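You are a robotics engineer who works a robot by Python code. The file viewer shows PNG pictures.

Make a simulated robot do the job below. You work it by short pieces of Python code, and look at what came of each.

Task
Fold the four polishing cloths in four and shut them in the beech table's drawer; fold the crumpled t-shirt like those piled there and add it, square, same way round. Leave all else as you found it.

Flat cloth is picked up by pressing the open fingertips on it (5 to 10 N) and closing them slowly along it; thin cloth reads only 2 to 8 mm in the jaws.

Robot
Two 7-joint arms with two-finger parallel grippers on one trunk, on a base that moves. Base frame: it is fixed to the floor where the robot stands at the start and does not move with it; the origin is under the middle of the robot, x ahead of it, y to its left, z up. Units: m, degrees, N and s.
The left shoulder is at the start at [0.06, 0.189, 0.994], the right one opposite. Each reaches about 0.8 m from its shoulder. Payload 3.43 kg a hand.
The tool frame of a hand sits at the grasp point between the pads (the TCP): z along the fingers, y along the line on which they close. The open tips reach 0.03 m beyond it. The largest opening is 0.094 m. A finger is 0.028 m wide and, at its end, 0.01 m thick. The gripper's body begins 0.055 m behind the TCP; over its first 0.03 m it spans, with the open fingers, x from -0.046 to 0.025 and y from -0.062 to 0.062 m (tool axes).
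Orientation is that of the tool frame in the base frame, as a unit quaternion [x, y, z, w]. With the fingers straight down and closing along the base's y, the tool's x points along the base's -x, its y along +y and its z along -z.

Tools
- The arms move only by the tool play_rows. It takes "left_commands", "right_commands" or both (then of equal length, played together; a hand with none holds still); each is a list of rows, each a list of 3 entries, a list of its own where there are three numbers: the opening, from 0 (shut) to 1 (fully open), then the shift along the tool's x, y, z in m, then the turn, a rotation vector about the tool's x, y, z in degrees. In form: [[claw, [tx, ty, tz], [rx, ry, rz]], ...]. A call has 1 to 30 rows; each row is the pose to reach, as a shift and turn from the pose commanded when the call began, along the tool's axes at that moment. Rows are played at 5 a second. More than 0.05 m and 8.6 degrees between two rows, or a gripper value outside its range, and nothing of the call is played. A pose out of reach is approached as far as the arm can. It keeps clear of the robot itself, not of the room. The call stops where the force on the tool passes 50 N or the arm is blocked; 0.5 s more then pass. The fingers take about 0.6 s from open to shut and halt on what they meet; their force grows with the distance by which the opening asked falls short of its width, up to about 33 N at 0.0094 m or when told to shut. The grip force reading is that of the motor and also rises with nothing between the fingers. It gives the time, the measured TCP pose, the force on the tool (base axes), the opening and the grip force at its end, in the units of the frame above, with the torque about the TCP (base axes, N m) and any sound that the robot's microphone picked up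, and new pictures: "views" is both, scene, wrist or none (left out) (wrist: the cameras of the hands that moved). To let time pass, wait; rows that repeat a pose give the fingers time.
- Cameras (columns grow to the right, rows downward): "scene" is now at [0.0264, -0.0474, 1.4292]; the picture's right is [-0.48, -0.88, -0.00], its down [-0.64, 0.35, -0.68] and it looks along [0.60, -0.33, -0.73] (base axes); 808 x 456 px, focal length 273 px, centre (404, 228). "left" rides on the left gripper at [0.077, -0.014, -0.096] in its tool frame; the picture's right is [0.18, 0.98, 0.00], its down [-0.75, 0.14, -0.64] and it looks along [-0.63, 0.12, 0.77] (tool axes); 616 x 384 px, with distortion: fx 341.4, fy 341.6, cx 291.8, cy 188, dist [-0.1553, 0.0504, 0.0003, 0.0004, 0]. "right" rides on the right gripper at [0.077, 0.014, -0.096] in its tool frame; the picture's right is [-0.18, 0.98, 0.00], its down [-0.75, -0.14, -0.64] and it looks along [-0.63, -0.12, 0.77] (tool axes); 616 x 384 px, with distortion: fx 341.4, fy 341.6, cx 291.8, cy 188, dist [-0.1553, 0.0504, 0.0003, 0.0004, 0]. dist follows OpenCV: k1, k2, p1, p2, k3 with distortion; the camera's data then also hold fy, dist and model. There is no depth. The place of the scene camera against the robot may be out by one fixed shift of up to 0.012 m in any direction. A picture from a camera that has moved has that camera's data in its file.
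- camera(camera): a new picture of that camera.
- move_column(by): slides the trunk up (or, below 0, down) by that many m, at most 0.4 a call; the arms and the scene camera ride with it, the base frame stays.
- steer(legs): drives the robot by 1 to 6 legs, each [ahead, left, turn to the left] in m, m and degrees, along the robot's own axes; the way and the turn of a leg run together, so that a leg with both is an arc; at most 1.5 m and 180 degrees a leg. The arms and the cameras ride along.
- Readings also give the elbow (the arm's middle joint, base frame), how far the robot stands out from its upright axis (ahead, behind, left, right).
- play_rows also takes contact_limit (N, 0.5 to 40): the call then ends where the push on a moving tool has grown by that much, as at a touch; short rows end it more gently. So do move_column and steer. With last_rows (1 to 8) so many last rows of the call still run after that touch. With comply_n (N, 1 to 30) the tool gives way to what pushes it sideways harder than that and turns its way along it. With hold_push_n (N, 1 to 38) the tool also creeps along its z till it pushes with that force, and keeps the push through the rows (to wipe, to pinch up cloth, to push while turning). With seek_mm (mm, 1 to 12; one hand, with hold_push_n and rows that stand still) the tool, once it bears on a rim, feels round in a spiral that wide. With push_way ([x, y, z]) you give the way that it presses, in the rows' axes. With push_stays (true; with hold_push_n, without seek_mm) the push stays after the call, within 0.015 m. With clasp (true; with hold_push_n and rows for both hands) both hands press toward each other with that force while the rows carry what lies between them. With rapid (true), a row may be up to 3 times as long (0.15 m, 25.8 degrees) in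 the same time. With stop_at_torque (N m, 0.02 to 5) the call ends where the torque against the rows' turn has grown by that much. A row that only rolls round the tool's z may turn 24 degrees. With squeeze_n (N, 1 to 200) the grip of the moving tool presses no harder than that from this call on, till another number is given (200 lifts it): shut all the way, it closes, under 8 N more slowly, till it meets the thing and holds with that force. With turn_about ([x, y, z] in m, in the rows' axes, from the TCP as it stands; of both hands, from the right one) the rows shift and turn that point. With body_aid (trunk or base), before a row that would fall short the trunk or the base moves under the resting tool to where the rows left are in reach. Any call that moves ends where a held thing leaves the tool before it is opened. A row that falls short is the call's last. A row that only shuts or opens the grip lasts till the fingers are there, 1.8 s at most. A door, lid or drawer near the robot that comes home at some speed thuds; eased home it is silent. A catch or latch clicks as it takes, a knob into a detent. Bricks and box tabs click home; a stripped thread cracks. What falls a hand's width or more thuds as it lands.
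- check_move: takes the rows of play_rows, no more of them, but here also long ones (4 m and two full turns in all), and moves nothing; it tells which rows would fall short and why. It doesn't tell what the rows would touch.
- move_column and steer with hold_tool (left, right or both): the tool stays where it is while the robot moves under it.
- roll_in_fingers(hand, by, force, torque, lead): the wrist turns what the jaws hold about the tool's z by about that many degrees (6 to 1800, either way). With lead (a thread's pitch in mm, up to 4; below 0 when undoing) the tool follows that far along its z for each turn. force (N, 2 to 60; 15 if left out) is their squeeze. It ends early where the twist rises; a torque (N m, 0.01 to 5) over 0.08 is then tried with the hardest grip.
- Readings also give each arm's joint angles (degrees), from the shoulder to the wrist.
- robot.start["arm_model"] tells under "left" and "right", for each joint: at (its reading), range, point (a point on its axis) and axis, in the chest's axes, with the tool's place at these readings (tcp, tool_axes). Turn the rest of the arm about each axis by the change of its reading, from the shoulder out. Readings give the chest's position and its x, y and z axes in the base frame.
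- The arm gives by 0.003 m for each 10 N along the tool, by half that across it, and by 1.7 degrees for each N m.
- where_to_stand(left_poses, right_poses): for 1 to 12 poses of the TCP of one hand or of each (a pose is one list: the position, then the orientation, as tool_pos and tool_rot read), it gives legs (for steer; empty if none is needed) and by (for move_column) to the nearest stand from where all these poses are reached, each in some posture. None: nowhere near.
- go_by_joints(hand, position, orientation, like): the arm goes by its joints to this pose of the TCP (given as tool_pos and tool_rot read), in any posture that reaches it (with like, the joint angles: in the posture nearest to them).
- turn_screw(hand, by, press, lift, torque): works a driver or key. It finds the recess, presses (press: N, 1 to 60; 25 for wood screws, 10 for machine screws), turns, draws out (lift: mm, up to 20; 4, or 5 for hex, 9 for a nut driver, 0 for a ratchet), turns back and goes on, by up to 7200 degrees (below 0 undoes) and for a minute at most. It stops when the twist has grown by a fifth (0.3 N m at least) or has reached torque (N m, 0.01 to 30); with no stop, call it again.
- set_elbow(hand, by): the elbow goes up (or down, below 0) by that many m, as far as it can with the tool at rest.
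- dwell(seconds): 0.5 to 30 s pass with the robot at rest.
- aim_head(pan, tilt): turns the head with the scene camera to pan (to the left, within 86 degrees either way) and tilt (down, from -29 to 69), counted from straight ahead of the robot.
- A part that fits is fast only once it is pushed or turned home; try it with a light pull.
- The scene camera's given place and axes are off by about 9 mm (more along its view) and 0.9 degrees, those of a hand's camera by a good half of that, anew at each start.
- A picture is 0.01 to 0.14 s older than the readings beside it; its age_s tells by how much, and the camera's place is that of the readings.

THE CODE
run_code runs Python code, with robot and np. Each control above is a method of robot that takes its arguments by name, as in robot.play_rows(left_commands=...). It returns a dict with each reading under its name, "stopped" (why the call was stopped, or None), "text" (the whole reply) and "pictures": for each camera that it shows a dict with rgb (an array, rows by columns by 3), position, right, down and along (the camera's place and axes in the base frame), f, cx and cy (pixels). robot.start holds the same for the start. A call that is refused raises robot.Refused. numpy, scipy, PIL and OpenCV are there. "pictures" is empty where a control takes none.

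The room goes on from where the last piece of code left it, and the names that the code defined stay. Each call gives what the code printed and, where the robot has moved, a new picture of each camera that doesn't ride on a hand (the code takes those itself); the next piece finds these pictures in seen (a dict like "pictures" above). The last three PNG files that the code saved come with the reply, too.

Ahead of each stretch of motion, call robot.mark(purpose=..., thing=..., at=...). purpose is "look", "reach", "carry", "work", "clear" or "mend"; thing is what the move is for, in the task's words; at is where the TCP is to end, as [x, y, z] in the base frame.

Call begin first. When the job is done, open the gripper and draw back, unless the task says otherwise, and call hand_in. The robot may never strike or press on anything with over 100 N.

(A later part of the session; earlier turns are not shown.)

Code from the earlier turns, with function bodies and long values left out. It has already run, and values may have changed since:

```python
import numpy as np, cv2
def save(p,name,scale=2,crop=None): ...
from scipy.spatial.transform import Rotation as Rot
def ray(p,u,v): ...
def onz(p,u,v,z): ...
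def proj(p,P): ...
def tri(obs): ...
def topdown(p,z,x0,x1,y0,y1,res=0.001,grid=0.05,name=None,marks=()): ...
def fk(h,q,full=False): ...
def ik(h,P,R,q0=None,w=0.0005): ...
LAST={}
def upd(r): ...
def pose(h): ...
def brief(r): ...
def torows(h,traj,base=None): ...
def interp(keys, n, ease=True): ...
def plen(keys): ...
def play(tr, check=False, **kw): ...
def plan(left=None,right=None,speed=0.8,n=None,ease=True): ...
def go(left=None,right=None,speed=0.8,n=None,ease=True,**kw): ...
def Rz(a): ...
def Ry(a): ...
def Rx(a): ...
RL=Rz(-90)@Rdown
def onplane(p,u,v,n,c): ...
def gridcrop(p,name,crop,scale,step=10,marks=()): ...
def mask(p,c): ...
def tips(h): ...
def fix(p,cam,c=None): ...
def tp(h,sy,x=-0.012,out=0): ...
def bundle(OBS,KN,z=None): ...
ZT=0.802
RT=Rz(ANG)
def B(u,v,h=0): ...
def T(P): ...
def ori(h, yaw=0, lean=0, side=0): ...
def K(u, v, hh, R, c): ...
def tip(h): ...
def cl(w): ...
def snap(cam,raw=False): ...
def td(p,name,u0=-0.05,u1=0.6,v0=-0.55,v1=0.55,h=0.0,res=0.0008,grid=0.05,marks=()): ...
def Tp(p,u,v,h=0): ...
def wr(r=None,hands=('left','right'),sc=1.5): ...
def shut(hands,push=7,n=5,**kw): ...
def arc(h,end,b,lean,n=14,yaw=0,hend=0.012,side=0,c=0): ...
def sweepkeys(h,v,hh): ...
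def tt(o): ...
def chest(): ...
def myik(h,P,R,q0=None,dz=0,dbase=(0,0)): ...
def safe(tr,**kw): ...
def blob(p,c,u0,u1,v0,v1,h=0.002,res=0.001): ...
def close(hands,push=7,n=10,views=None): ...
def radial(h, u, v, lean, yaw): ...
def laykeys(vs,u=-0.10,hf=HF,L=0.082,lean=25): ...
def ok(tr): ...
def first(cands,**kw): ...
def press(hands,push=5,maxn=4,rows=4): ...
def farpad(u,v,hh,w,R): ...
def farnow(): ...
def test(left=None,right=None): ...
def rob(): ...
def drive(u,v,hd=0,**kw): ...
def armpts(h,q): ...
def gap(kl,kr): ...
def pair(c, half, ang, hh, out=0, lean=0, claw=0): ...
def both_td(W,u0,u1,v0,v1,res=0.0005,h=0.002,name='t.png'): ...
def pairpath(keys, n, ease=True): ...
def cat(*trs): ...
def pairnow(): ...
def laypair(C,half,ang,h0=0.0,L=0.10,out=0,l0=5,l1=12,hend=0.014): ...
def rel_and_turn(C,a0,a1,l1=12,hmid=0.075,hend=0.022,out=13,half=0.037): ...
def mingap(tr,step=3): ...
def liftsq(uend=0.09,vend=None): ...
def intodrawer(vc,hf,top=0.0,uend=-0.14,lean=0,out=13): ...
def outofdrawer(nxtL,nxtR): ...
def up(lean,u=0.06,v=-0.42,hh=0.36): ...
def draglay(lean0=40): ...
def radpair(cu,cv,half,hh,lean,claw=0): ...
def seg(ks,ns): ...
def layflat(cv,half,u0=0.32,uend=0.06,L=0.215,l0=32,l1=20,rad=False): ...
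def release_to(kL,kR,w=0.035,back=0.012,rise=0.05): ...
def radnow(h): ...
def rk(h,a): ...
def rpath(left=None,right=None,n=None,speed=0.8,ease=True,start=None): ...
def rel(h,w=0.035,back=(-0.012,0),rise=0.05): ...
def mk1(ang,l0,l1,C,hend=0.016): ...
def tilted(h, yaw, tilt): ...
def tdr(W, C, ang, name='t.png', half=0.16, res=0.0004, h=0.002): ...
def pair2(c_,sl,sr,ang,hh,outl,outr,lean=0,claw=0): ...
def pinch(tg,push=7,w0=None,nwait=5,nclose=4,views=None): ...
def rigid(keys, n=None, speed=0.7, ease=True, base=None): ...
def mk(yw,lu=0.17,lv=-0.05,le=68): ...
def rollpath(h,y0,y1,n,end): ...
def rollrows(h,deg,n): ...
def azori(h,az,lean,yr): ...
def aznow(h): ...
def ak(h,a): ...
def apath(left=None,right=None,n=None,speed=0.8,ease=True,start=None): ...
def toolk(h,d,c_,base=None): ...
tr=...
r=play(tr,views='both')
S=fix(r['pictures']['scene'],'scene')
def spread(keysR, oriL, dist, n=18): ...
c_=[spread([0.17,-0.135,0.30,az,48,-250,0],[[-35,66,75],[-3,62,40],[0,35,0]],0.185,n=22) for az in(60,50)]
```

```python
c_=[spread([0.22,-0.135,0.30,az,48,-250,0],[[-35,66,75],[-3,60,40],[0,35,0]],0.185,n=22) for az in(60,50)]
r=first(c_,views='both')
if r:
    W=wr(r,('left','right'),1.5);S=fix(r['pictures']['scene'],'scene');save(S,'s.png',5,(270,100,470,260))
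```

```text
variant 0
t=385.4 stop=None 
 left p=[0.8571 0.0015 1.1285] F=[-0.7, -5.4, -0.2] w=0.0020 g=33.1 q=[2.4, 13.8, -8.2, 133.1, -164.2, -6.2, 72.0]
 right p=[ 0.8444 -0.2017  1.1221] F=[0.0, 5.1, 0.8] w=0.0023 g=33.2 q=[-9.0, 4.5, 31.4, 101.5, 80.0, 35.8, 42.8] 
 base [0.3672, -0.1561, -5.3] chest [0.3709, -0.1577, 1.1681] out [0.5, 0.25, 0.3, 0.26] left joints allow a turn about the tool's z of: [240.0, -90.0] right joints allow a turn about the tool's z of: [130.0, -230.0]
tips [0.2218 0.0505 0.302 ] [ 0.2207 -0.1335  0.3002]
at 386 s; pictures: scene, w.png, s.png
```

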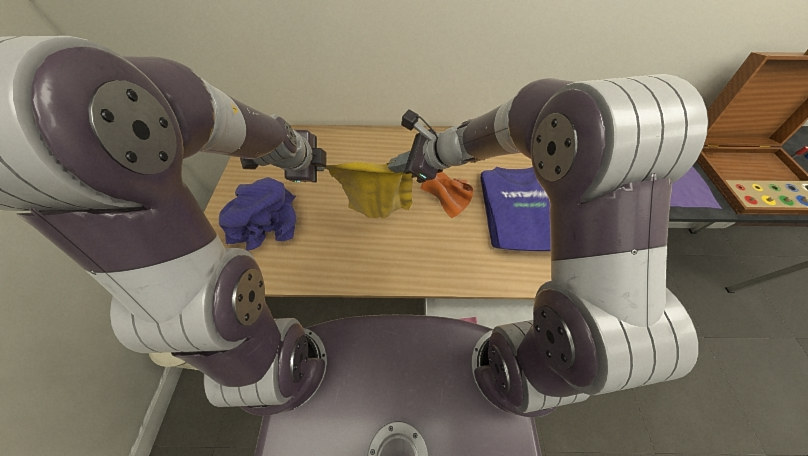

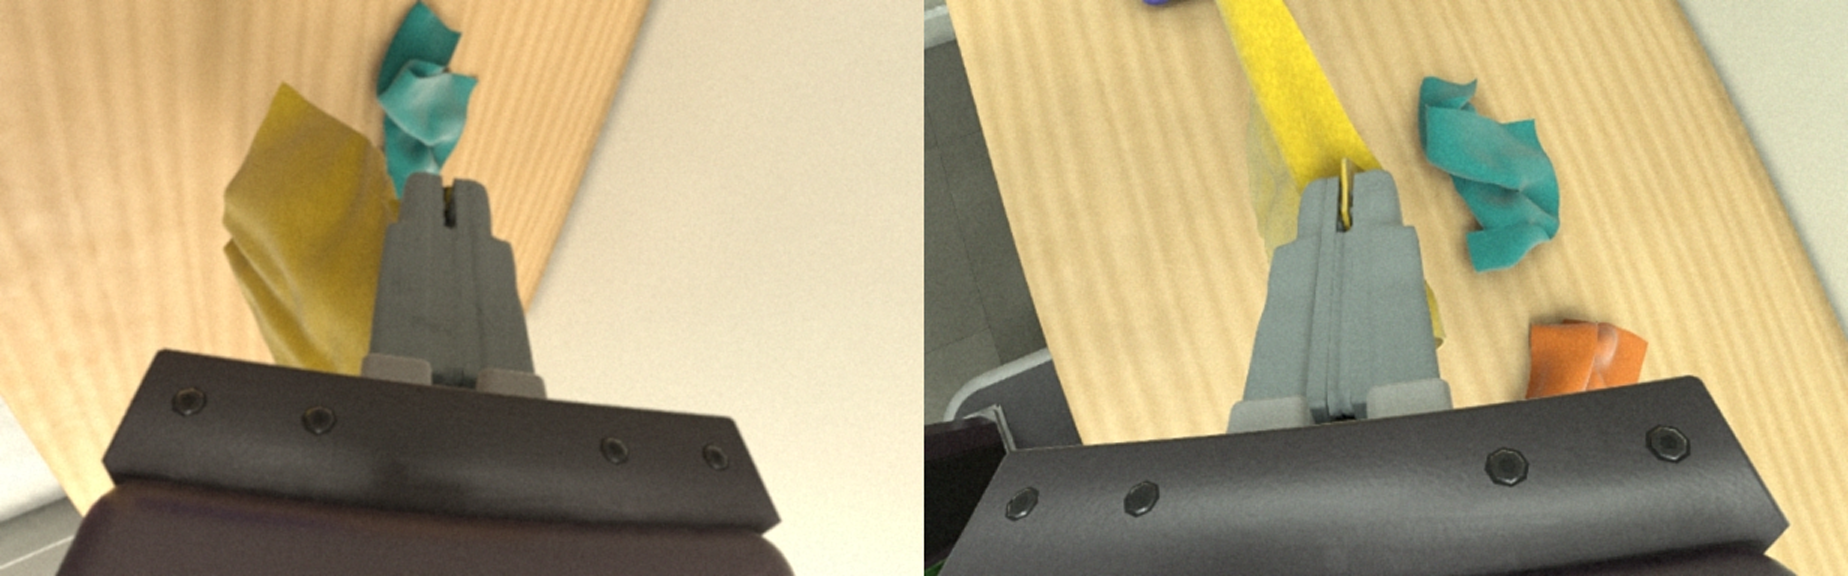

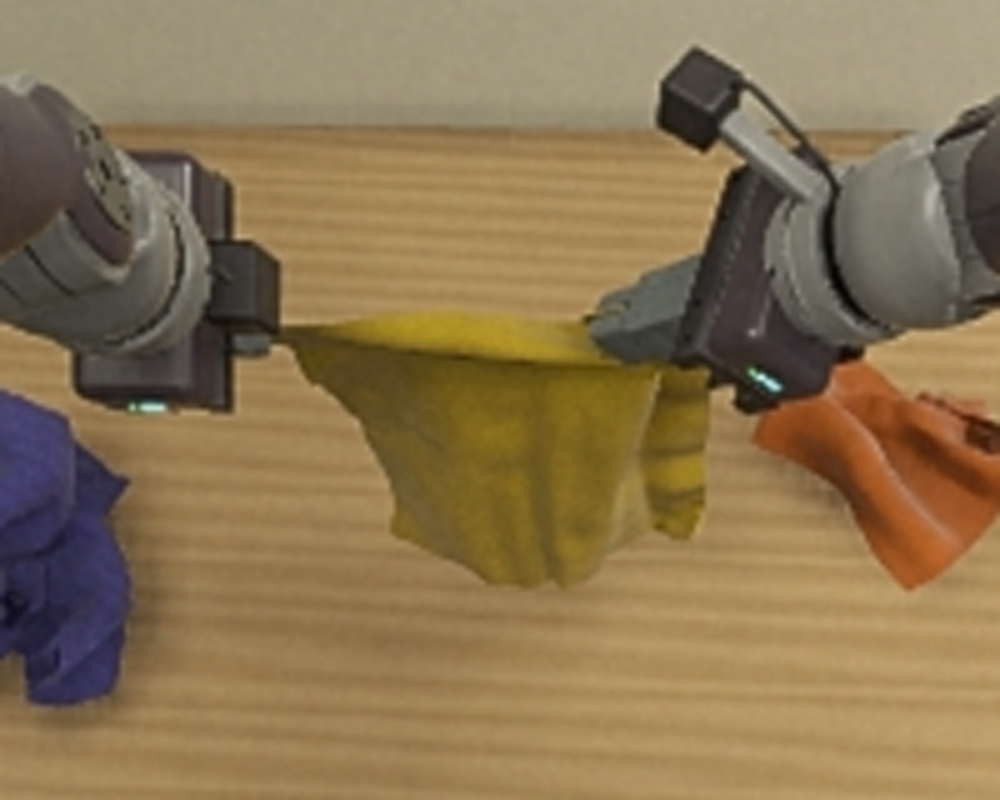

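```python
print(np.round(aznow('left'),3),np.round(aznow('right'),3))
Rl=RT@Ry(-32)@Rx(14)@RL
cands=[]
for az,le in((68,70),(60,66),(55,60)):
    a=apath(right=[[0.22,-0.13,0.30,az,le,-268,0]],n=7);b=plan(left=[K(0.22,0.047,0.30,Rl,0)],n=7)
    cands.append({**a,**b})
r=first(cands,views='both')
if r:
    W=wr(r,('left','right'),1.5);S=fix(r['pictures']['scene'],'scene');save(S,'s.png',5,(270,100,470,260))
```

```text
[ 0.222  0.05   0.302 -0.44  35.361  0.165  0.   ] [  0.221  -0.134   0.3    59.756  48.337 110.366   0.   ]
0 left hand would fall short: row 2, 3, 4, 5, 6, 7 (row 2: joint 5 at its end (1 is at the shoulder); short by 0.003 m and 4.0 degrees; another posture of the arm reaches the last pose; with body_aid the robot looks for a place from which the rows are in reach)

1 left hand would fall short: row 2, 3, 4, 5, 6, 7 (row 2: joint 5 at its end (1 is at the shoulder); short by 0.003 m and 4.0 degrees; another posture of the arm reaches the last pose; with body_aid the robot looks for a place from which the rows are in reach)
2 left hand would fall short: row 2, 3, 4, 5, 6, 7 (row 2: joint 5 at its end (1 is at the shoulder); short by 0.003 m and 4.0 degrees; another posture of the arm reaches the last pose; with body_aid the robot looks for a place from which the rows are in reach)
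NOT PLAYED
at 387 s; pictures: scene
```

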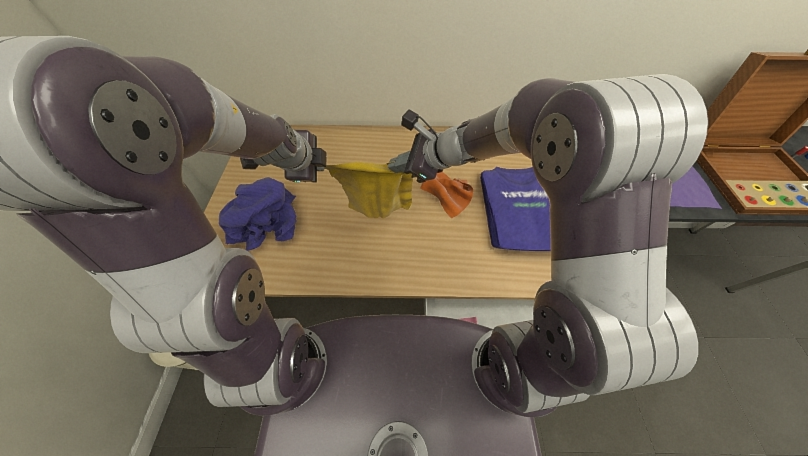

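```python
q0=np.array(LAST['left_joint angles']);c_,A_=chest()
def dev(h,q0,q1):
    out=[]
    for t in np.linspace(0,1,11):
        P,R=fk(h,q0+(q1-q0)*t)[:2];out.append(T(c_+A_@(P+0.03*R[:,2])))
    return np.round(out,3)
for le,sd in((35,0),(32,0),(38,0),(32,8)):
    k=K(0.22,0.03,0.30,RT@Ry(-le)@Rx(sd)@RL,0)
    q1,e,a=myik('left',k[0],k[1],q0=[2.4,13.8,-8.2,133,16,6,-108]);d=dev('left',q0,q1)
    print(le,sd,q1,e,a,'dist to right tip',np.round(np.linalg.norm(d-tip('right'),axis=1),3))
```

```text
35 0 [ -2.  13.  -6. 132. -11.   6. -78.] 0.0 0.0 dist to right tip [0.185 0.178 0.175 0.174 0.175 0.176 0.178 0.178 0.175 0.171 0.164]
32 0 [ -2.  15.  -9. 131.  -5.  11. -83.] 0.0 0.0 dist to right tip [0.185 0.179 0.179 0.181 0.185 0.188 0.19  0.189 0.184 0.176 0.163]
38 0 [ -2.  -4.  24. 118. -17.   4. -72.] 0.0 0.0 dist to right tip [0.185 0.178 0.174 0.172 0.172 0.172 0.173 0.173 0.171 0.169 0.164]
32 8 [ -8.   5.  12. 119. -43.  18. -42.] 0.0 0.0 dist to right tip [0.185 0.177 0.175 0.175 0.178 0.18  0.182 0.181 0.179 0.173 0.164]
at 387 s; pictures: none, as the robot has not moved
```

```python
k=K(0.22,0.028,0.30,RT@Ry(-38)@RL,0)
q1,e,a=myik('left',k[0],k[1],q0=[2.4,13.8,-8.2,133,16,6,-108])
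r=upd(robot.go_by_joints(hand='left',position=list(map(float,k[0])),orientation=list(map(float,Rot.from_matrix(k[1]).as_quat())),like=list(map(float,q1))));brief(r)
Rl=RT@Ry(-32)@Rx(14)@RL
cands=[]
for az,le in((68,70),(60,66),(55,60)):
    a=apath(right=[[0.22,-0.13,0.30,az,le,-268,0]],n=7);b=plan(left=[K(0.22,0.05,0.30,Rl,0)],n=7)
    cands.append({**a,**b})
if r['left_width']>0.001:
  r=first(cands,views='both')
  if r:
    W=wr(r,('left','right'),1.5);S=fix(r['pictures']['scene'],'scene');save(S,'s.png',5,(270,100,470,260))
```

```text
Traceback (most recent call last):
  File "code117", line 3, in <module>
    r=upd(robot.go_by_joints(hand='left',position=list(map(float,k[0])),orientation=list(map(float,Rot.from_matrix(k[1]).as_quat())),like=list(map(float,q1))));brief(r)
          ~~~~~~~~~~~~~~~~~~^^^^^^^^^^^^^^^^^^^^^^^^^^^^^^^^^^^^^^^^^^^^^^^^^^^^^^^^^^^^^^^^^^^^^^^^^^^^^^^^^^^^^^^^^^^^^^^^^^^^^^^^^^^^^^^^^^^^^^^^^^^^^^^^^^
Refused: it found no way there; nothing moved
at 387 s; pictures: scene
```

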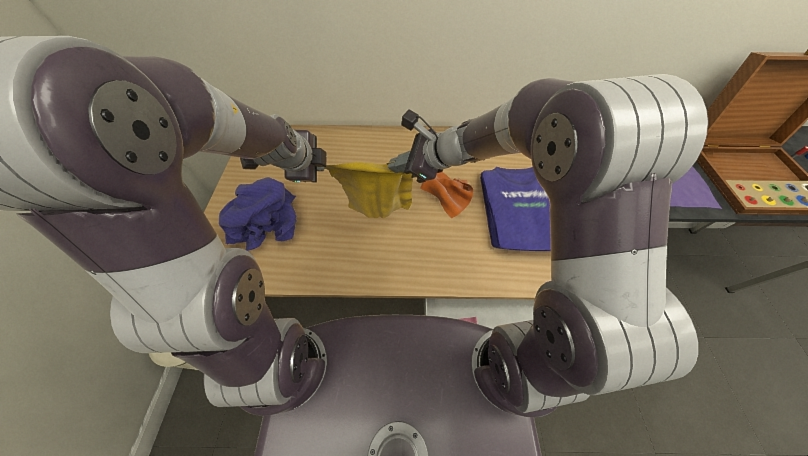

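```python
Rl=RT@Ry(-28)@Rx(14)@RL
def lp(seq,ns):
    ks=[(*pose('left'),0)]+[K(0.22,0.044,0.30,RT@Ry(-le)@Rx(sd)@RL,0) for le,sd in seq]
    return seg({'left':ks},ns)
good=[]
for s0 in (-8,-12):
  for s1 in (-3,0,3,6,9,12):
    tr=lp([(42,s0),(52,s1),(28,s1+1),(28,14)],[3,3,4,2]);g,t=ok(tr);print(s0,s1,g,t[:110])
    if g: good.append((s0,s1))
```

```text
-8 -3 False left hand would fall short: row 2, 3, 4, 5, 9, 10, 11, 12 (row 2: the arm can't take that pose from this postu
-8 0 False left hand would fall short: row 2, 3 (row 2: the arm can't take that pose from this posture; short by 0.003 m 
-8 3 False left hand would fall short: row 2, 3, 9, 10, 11, 12 (row 2: the arm can't take that pose from this posture; sh
-8 6 False left hand would fall short: row 2, 3, 9, 10, 11, 12 (row 2: the arm can't take that pose from this posture; sh
-8 9 False left hand would fall short: row 2, 3, 9, 10, 11, 12 (row 2: the arm can't take that pose from this posture; sh
-8 12 False left hand would fall short: row 2, 3, 9, 10, 11, 12 (row 2: the arm can't take that pose from this posture; sh
-12 -3 False left hand would fall short: row 9, 10, 11, 12 (row 9: the arm can't take that pose from this posture; short by
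-12 0 True every row is in reach
-12 3 False left hand would fall short: row 9, 10, 11, 12 (row 9: the arm can't take that pose from this posture; short by
-12 6 False left hand would fall short: row 9, 10, 11, 12 (row 9: joint 7 at its end (1 is at the shoulder); short by 0.00
-12 9 False left hand would fall short: row 5, 9, 10, 11, 12 (row 5: joint 2 at its end (1 is at the shoulder); short by 0
-12 12 False left hand would fall short: row 9, 10, 11, 12 (row 9: joint 7 at its end (1 is at the shoulder); short by 0.00
at 387 s; pictures: scene
```

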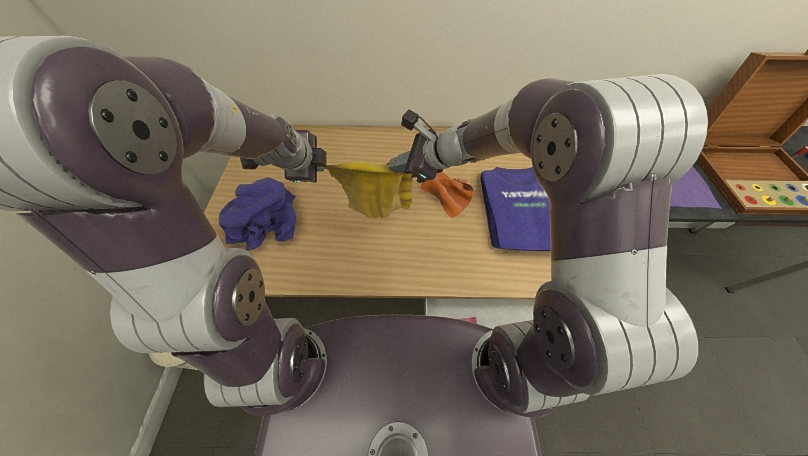

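```python
trL=lp([(42,-12),(52,0),(28,1),(28,14)],[3,3,4,2])
cands=[{**trL,**apath(right=[[0.22,-0.132,0.30,az,le,-268,0]],n=12)} for az,le in((68,70),(60,66),(55,60))]
r=first(cands,views='both')
if r:
    W=wr(r,('left','right'),1.5);S=fix(r['pictures']['scene'],'scene');save(S,'s.png',5,(270,100,470,260))
```

```text
0 right hand would fall short: row 11, 12 (row 11: joint 6 at its end (1 is at the shoulder); short by 0.002 m and 4.0 degrees; another posture of the arm reaches the last pose; with body_aid the robot looks for a place from which the rows are in reach)
variant 1
t=390.7 stop=None 
 left p=[ 0.8561 -0.0124  1.1271] F=[0.0, -0.9, 0.6] w=0.0020 g=33.2 q=[-9.4, -7.0, 38.1, 98.3, -37.8, 31.1, -47.6]
 right p=[ 0.8411 -0.2055  1.1135] F=[-0.4, 0.9, 0.5] w=0.0023 g=33.2 q=[-3.6, 3.9, 43.5, 101.8, 106.5, 52.2, 30.3] 
 base [0.3672, -0.1561, -5.3] chest [0.3707, -0.1577, 1.173] out [0.5, 0.25, 0.26, 0.26] left joints allow a turn about the tool's z of: [130.0, -210.0] right joints allow a turn about the tool's z of: [150.0, -220.0]
tips [0.2181 0.0441 0.2993] [ 0.2202 -0.1333  0.2991]
at 391 s; pictures: scene, w.png, s.png
```

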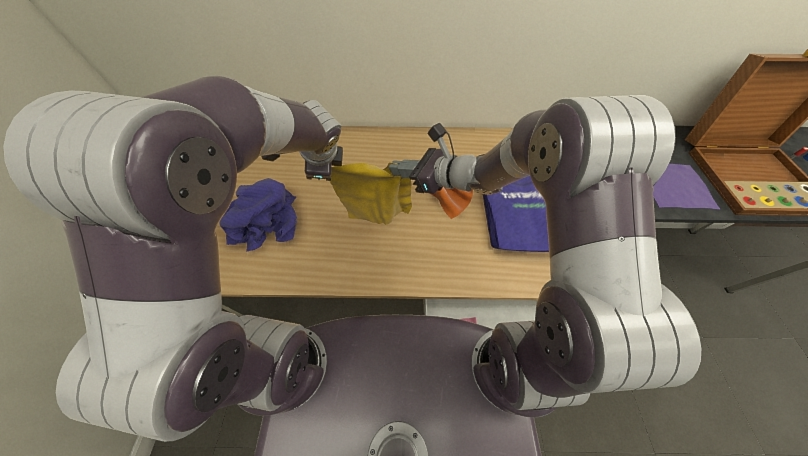

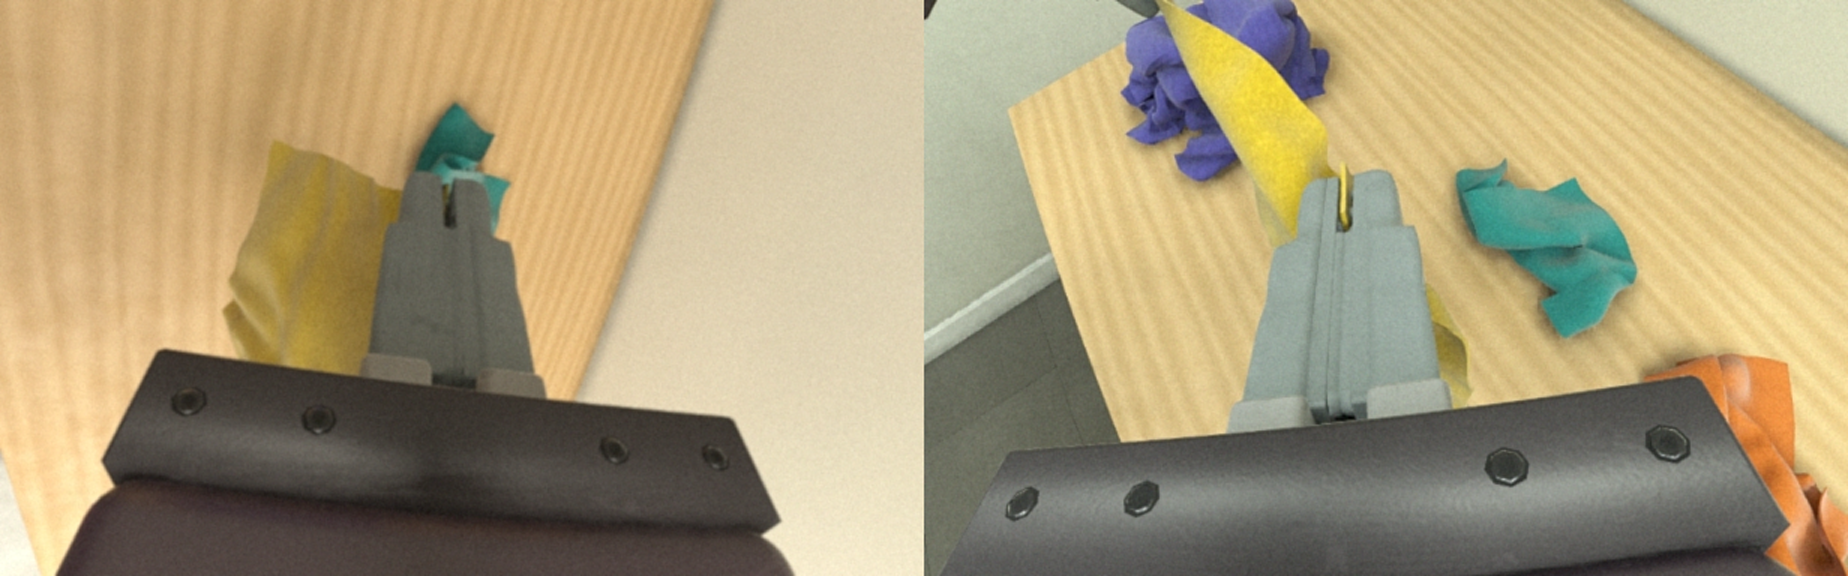

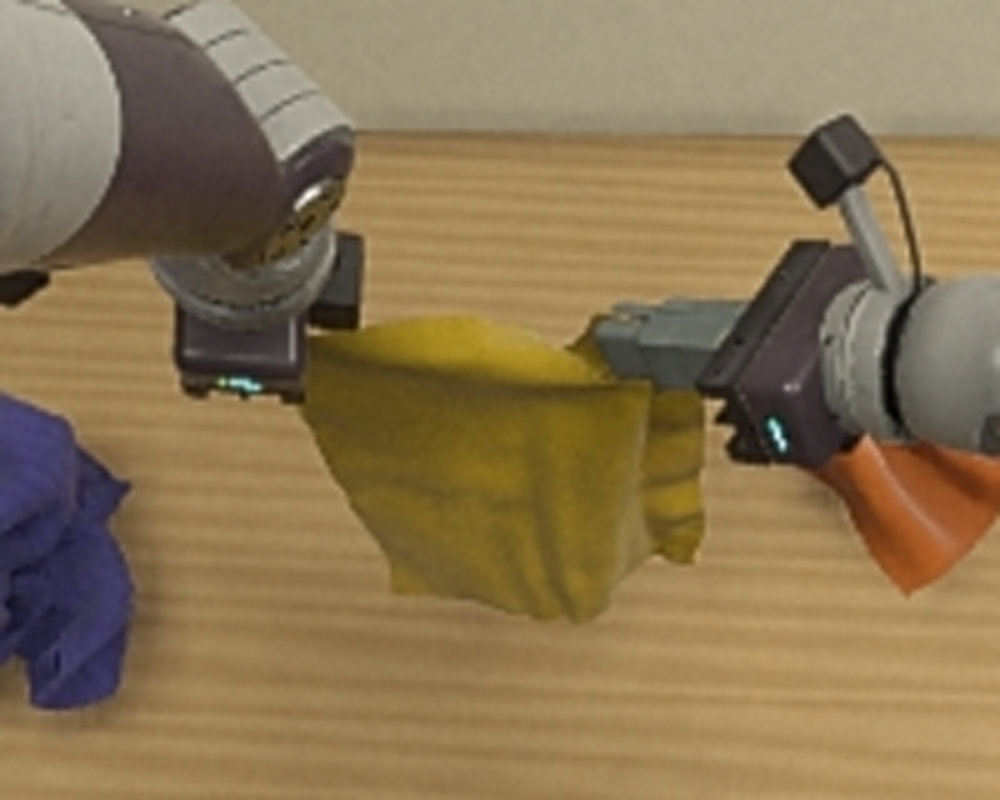

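```python
P_,R_=pose('left');d=RT@np.array([0,1,0.])
tr={'left':[(P_+d*s,R_,0) for s in np.arange(1,9)*0.004]}
r=play(tr,contact_limit=3,views='both');brief(r);print(tip('left'),tip('right'),np.linalg.norm(tip('left')-tip('right')))
W=wr(None,('left','right'),1.5);S=snap('scene');save(S,'s.png',7,(300,130,450,240))
```

```text
t=392.7 stop=stopped in row 5 (left hand): the force on the tool changed by as much as was asked; the commanded pose now lies on the row's line, as far along as the tool got 
 left p=[ 0.8576 -0.0002  1.1269] F=[-0.7, -3.1, 0.1] w=0.0020 g=32.5 q=[-7.2, -6.2, 37.0, 99.8, -38.0, 29.1, -49.0]
 right p=[ 0.8414 -0.204   1.1135] F=[0.0, 2.8, 0.5] w=0.0023 g=32.9 q=[-3.9, 3.8, 44.9, 100.8, 106.9, 52.2, 29.9] 
 base [0.3672, -0.1561, -5.3] chest [0.3708, -0.158, 1.1766] out [0.5, 0.25, 0.27, 0.26] left joints allow a turn about the tool's z of: [130.0, -220.0] stopped in row 5 (left hand): the force on the tool changed by as much as was asked; the commanded pose now lies on the row's line, as far along as the tool got
[0.2185 0.0564 0.2991] [ 0.2204 -0.1318  0.2991] 0.18814932048222843
at 394 s; pictures: scene, w.png, s.png
```

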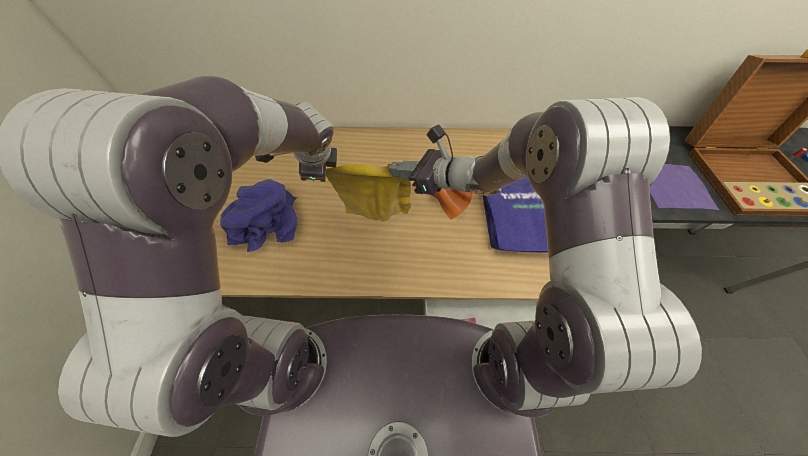

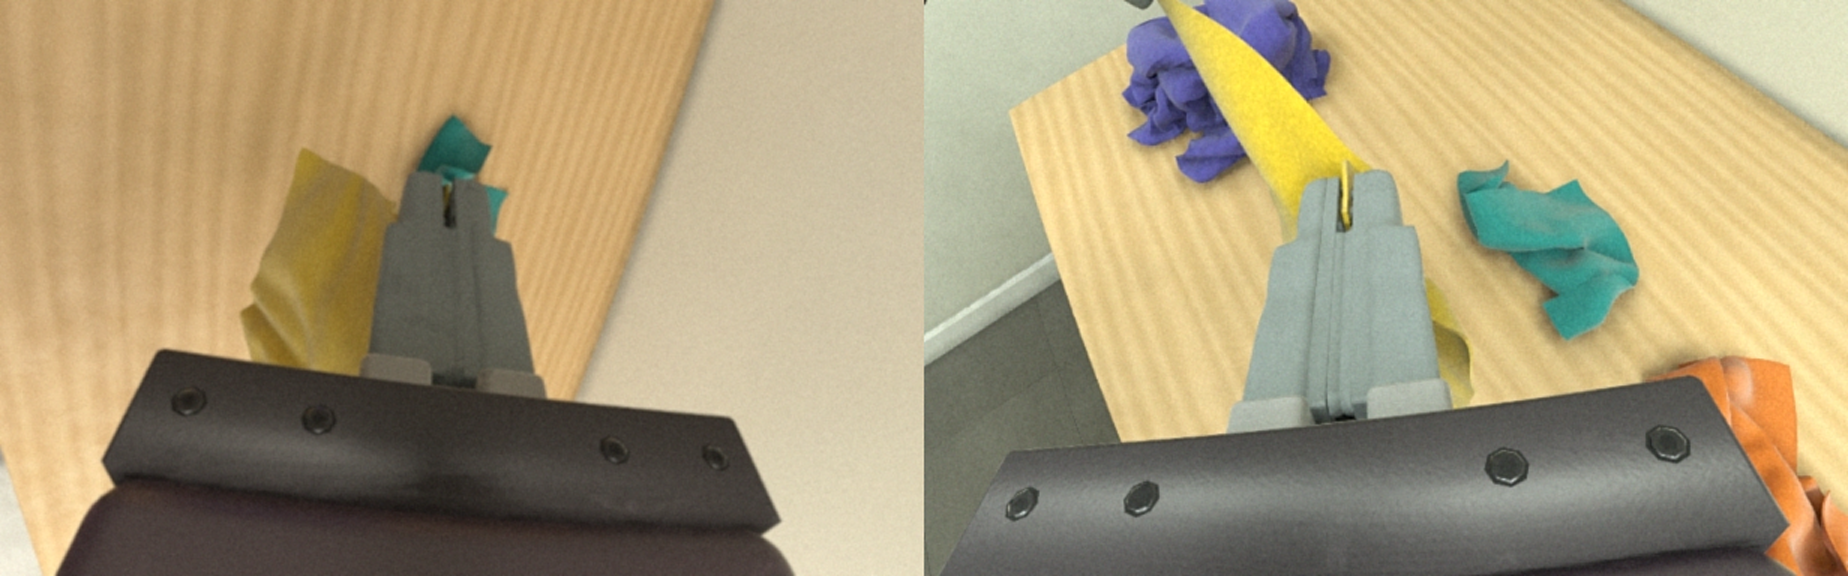

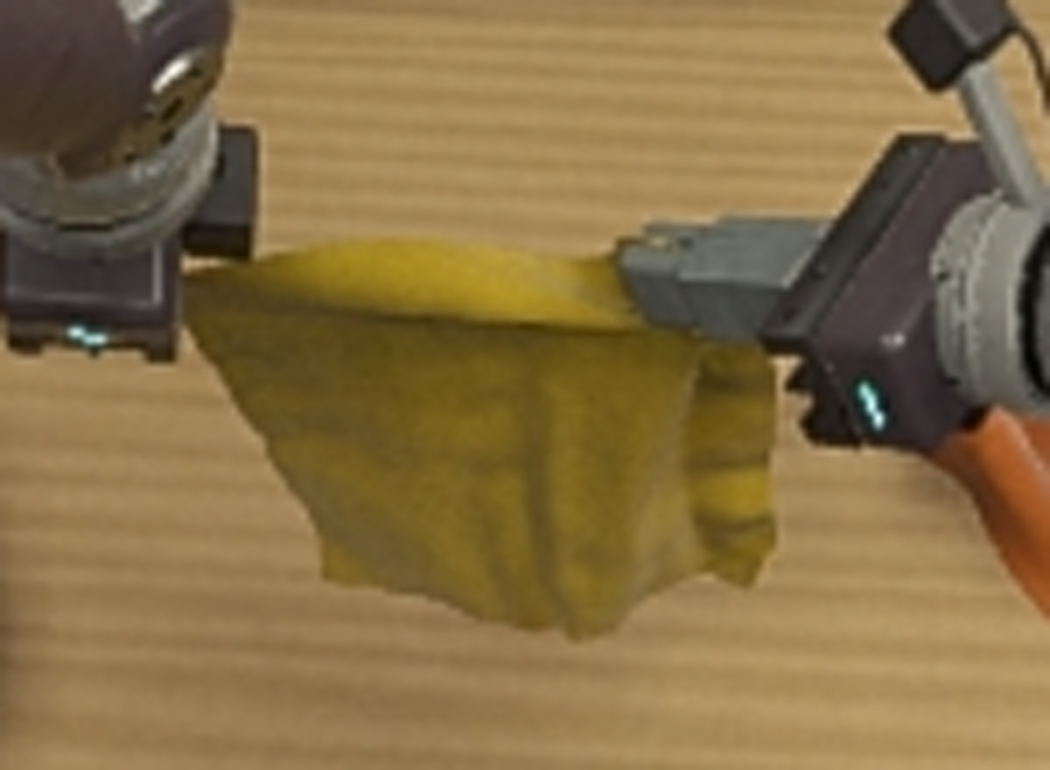

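```python
robot.mark(purpose='work',thing='yellow polishing cloth: draw it flat over the table edge',at=list(map(float,B(0.26,0.04,0.05))))
r=drive(-0.41,-0.08);brief(r);print(tip('left'),tip('right'))
W=wr(None,('left','right'),1.5);S=snap('scene')
for nm,obs in (('BL',[(W['left'],202,100),(S,346.5,212.5)]),):
    X,e=tri(obs);print(nm,T(X),e)
def two(keys,n,ease=True):
    # keys: (u, vc, h, half, leftRot(lean,side,yaw), right(az,lean,yr)); first key = start
    keys=np.array(keys,float)
    def at(a): return (K(a[0],a[1]+a[3],a[2],ori('left',a[6],a[4],a[5]),0),ak('right',[a[0],a[1]-a[3],a[2],a[7],a[8],a[9],0]))
    d=np.r_[0,np.cumsum([max(plen([at(a)[0],at(b)[0]]),plen([at(a)[1],at(b)[1]]),0.05) for a,b in zip(keys[:-1],keys[1:])])]
    if n is None: n=int(np.ceil(d[-1]*1.2/0.75))
    t=np.arange(1,n+1)/n
    if ease:t=0.6*t+0.4*(3*t*t-2*t**3)
    ps=[at([np.interp(x*d[-1],d,keys[:,j]) for j in range(10)]) for x in t]
    return {'left':[p[0] for p in ps],'right':[p[1] for p in ps]}
pn=pairnow();print(pn)
hf_=0.0915
k1=[[pn[0],pn[1],pn[4],pn[2],28,14,0,60,66,-268],[-0.02,-0.03,0.27,hf_,28,8,0,62,60,-268],[-0.07,-0.045,0.22,hf_,24,6,0,65,56,-268],[-0.07,-0.045,0.11,hf_,15,6,0,68,54,-268]]
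t1=two(k1,None);print(len(t1['left']),ok(t1)[1])
k2=k1+[[-0.03,-0.045,0.05,hf_,10,4,-5,70,52,-290],[0.05,-0.045,0.035,hf_,10,2,-10,70,50,-320],[0.26,-0.045,0.03,hf_,28,0,-12,60,52,-320]]
t2=two(k2,None);print(len(t2['left']),ok(t2)[1])
```

```text
stopped None rob [-0.4079 -0.0802  0.2   ]
t=395.8 stop=None 
 left p=[0.7261 0.0811 1.1266] F=[-0.7, -3.2, -0.1] w=0.0020 g=33.3 q=[-7.1, -6.1, 37.0, 99.7, -38.0, 29.0, -49.1]
 right p=[ 0.7097 -0.1228  1.1135] F=[-0.2, 3.1, 0.1] w=0.0023 g=32.8 q=[-3.9, 3.9, 44.9, 100.8, 107.0, 52.2, 29.9] 
 base [0.2357, -0.0755, -4.8] chest [0.2391, -0.0769, 1.1766] out [0.5, 0.26, 0.27, 0.26]
[0.0804 0.1259 0.2988] [ 0.0821 -0.0624  0.2991]
BL [0.105  0.0897 0.0874] [array([-2.9, -2.5]), array([ 0.7, -1. ])]
[np.float64(0.08123467401641402), np.float64(0.03175127872104953), np.float64(0.0941322833037211), np.float64(0.5109794978212225), np.float64(0.29897999053328067)]
10 every row is in reach
26 every row is in reach
at 398 s; pictures: scene, w.png
```

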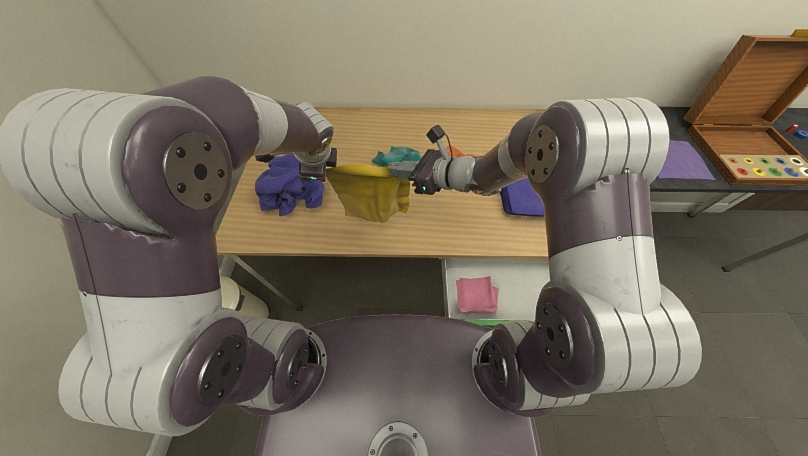

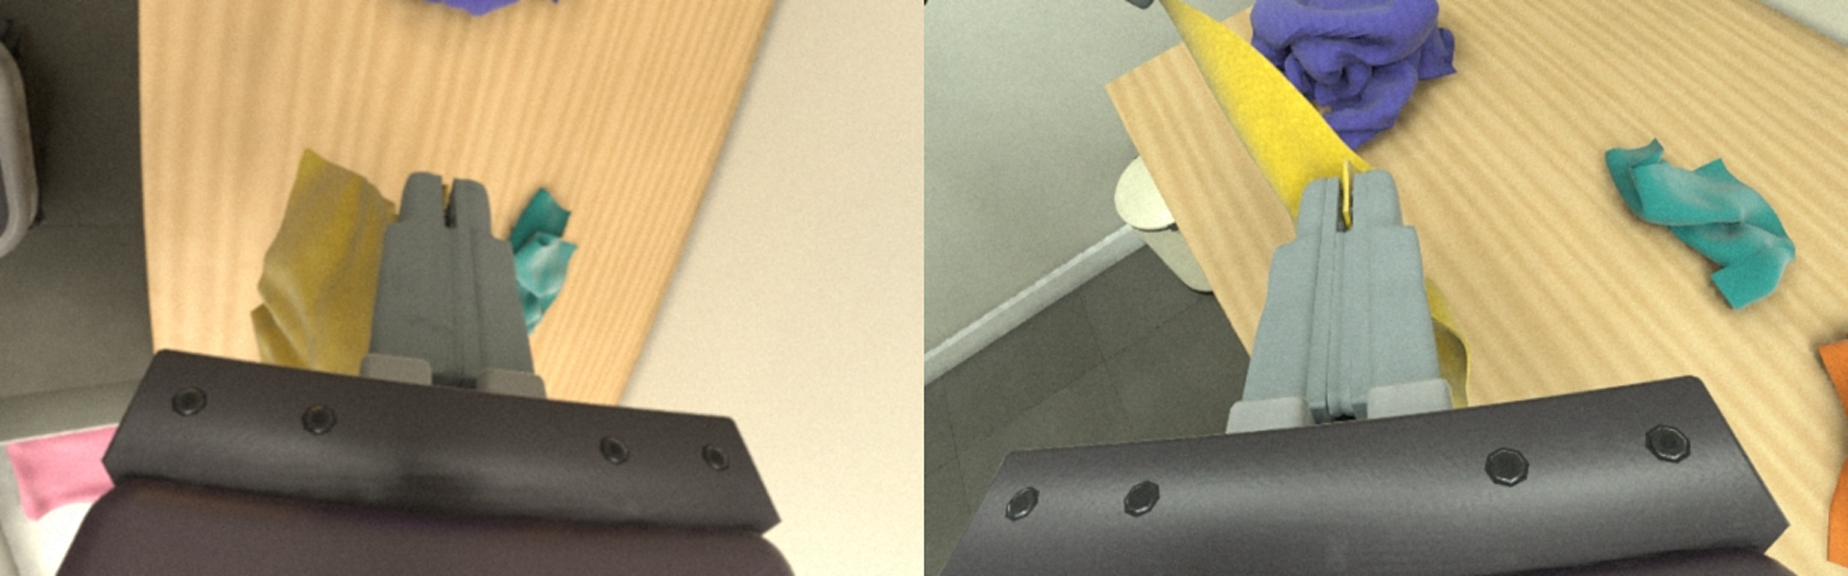

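```python
def minh(t):
    pts=np.array([[x,y,z] for x in(-0.046,0.025) for y in(-0.062,0.062) for z in(-0.055,-0.085)]+[[0.1,0,-0.096]]+[[x,y,0.03] for x in(-0.014,0.014) for y in(-0.011,0.011)])
    return np.round([min(((P+pts[s]@R.T)[:,2]).min() for P,R,c_ in t)-ZT for s in(slice(0,9),slice(9,None))],3)
t2=two(k2,30);print(minh(t2['left']),minh(t2['right']),mingap(t2))
if minh(t2['right'])[0]>0.012:
    r=first([t2],views='both')
    if r:
        W=wr(r,('left','right'),1.5);S=fix(r['pictures']['scene'],'scene');save(S,'s.png',6,(300,140,470,280))
```

```text
[0.072 0.024] [0.022 0.016] 0.136
variant 0
t=407.4 stop=None 
 left p=[ 0.8986 -0.0071  0.859 ] F=[-0.1, -0.8, 0.3] w=0.0020 g=32.6 q=[-7.2, 78.2, -13.9, 80.7, -26.2, 7.9, -69.9]
 right p=[ 0.8832 -0.2098  0.8509] F=[-0.4, 0.6, 0.4] w=0.0023 g=33.1 q=[3.1, 77.6, 15.3, 47.1, 80.0, 45.4, 103.3] 
 base [0.2357, -0.0756, -4.8] chest [0.2411, -0.0777, 1.1731] out [0.7, 0.26, 0.27, 0.27] left joints allow a turn about the tool's z of: [100.0, -250.0] right joints allow a turn about the tool's z of: [70.0, -290.0]
tips [0.2606 0.0457 0.0305] [ 0.2605 -0.1371  0.0304]
at 407 s; pictures: scene, w.png, s.png
```

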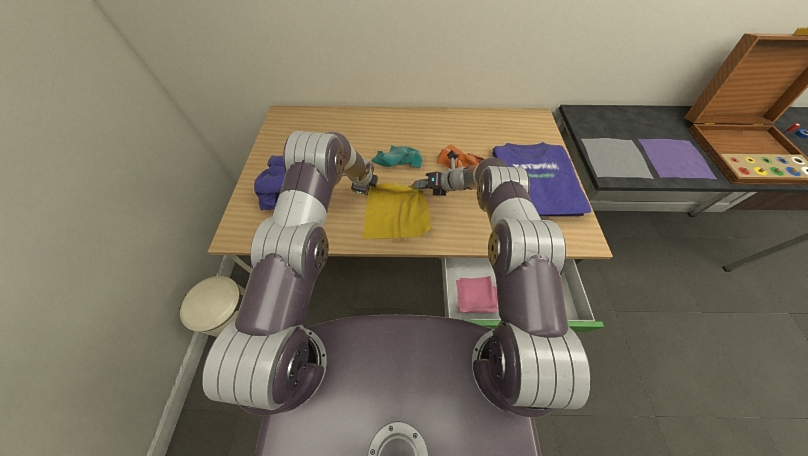

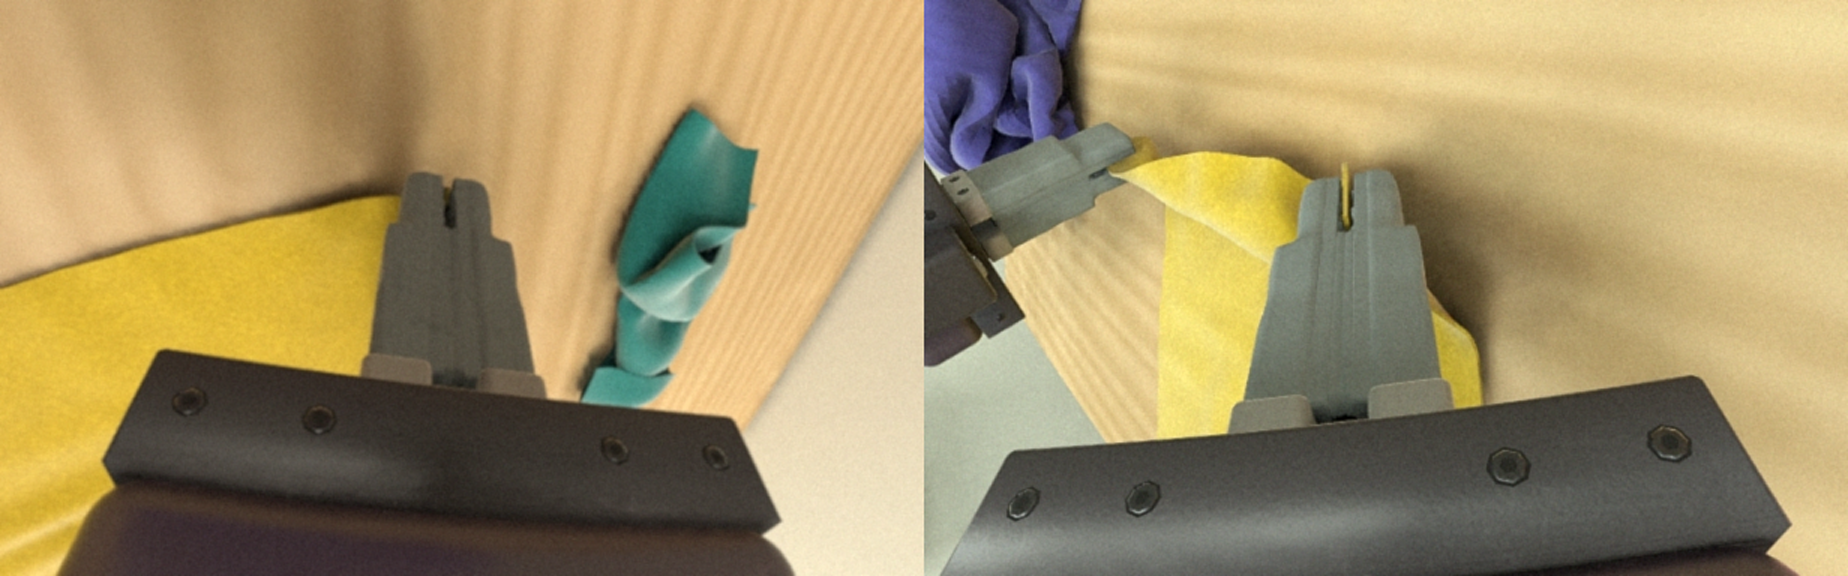

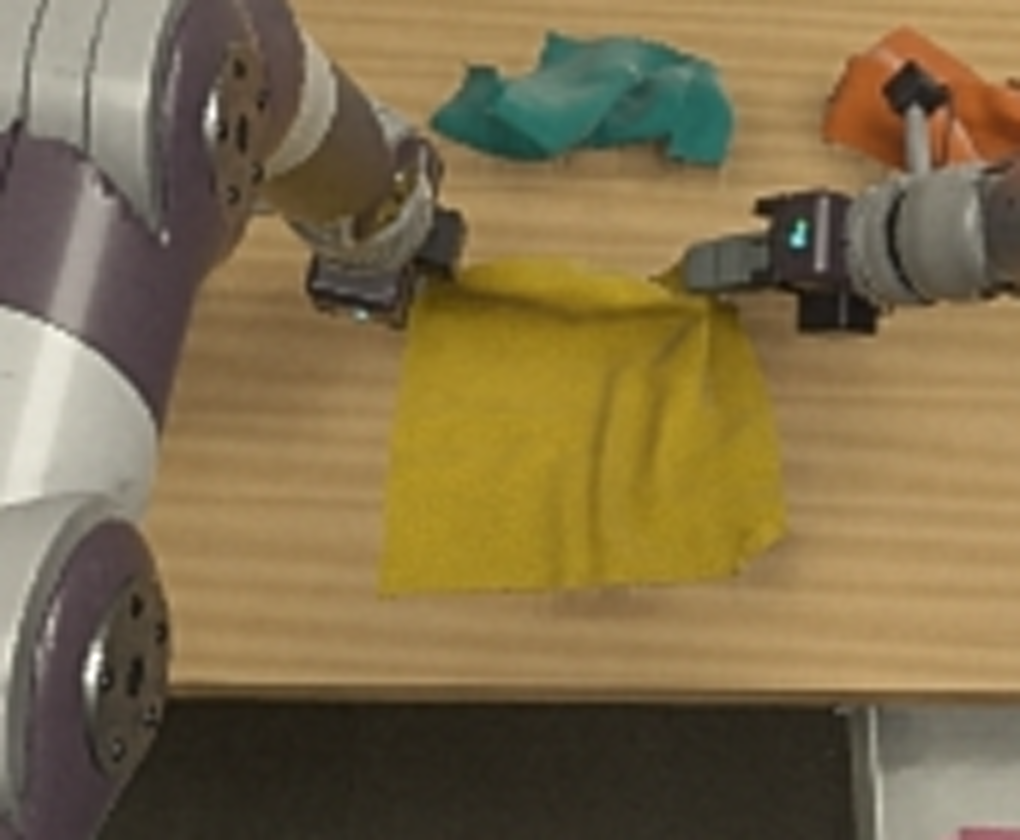

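```python
S=snap('scene');td(S,'t.png',-0.02,0.34,-0.25,0.15,0.003,0.0004,0.02,marks=[tip('left'),tip('right')])
b=blob(S,'yellow',-0.02,0.34,-0.25,0.15)
W=wr(None,('right',),2.5)
```

```text
yellow centroid [ 0.1692 -0.06  ] rect [ 0.1775 -0.0642  0.2435  0.2301  1.5481] area 0.0485 {'FL': array([0.264, 0.043], dtype=float32), 'FR': array([ 0.289, -0.124], dtype=float32), 'NL': array([0.053, 0.045], dtype=float32), 'NR': array([ 0.093, -0.18 ], dtype=float32)}
at 407 s; pictures: t.png, w.png
```

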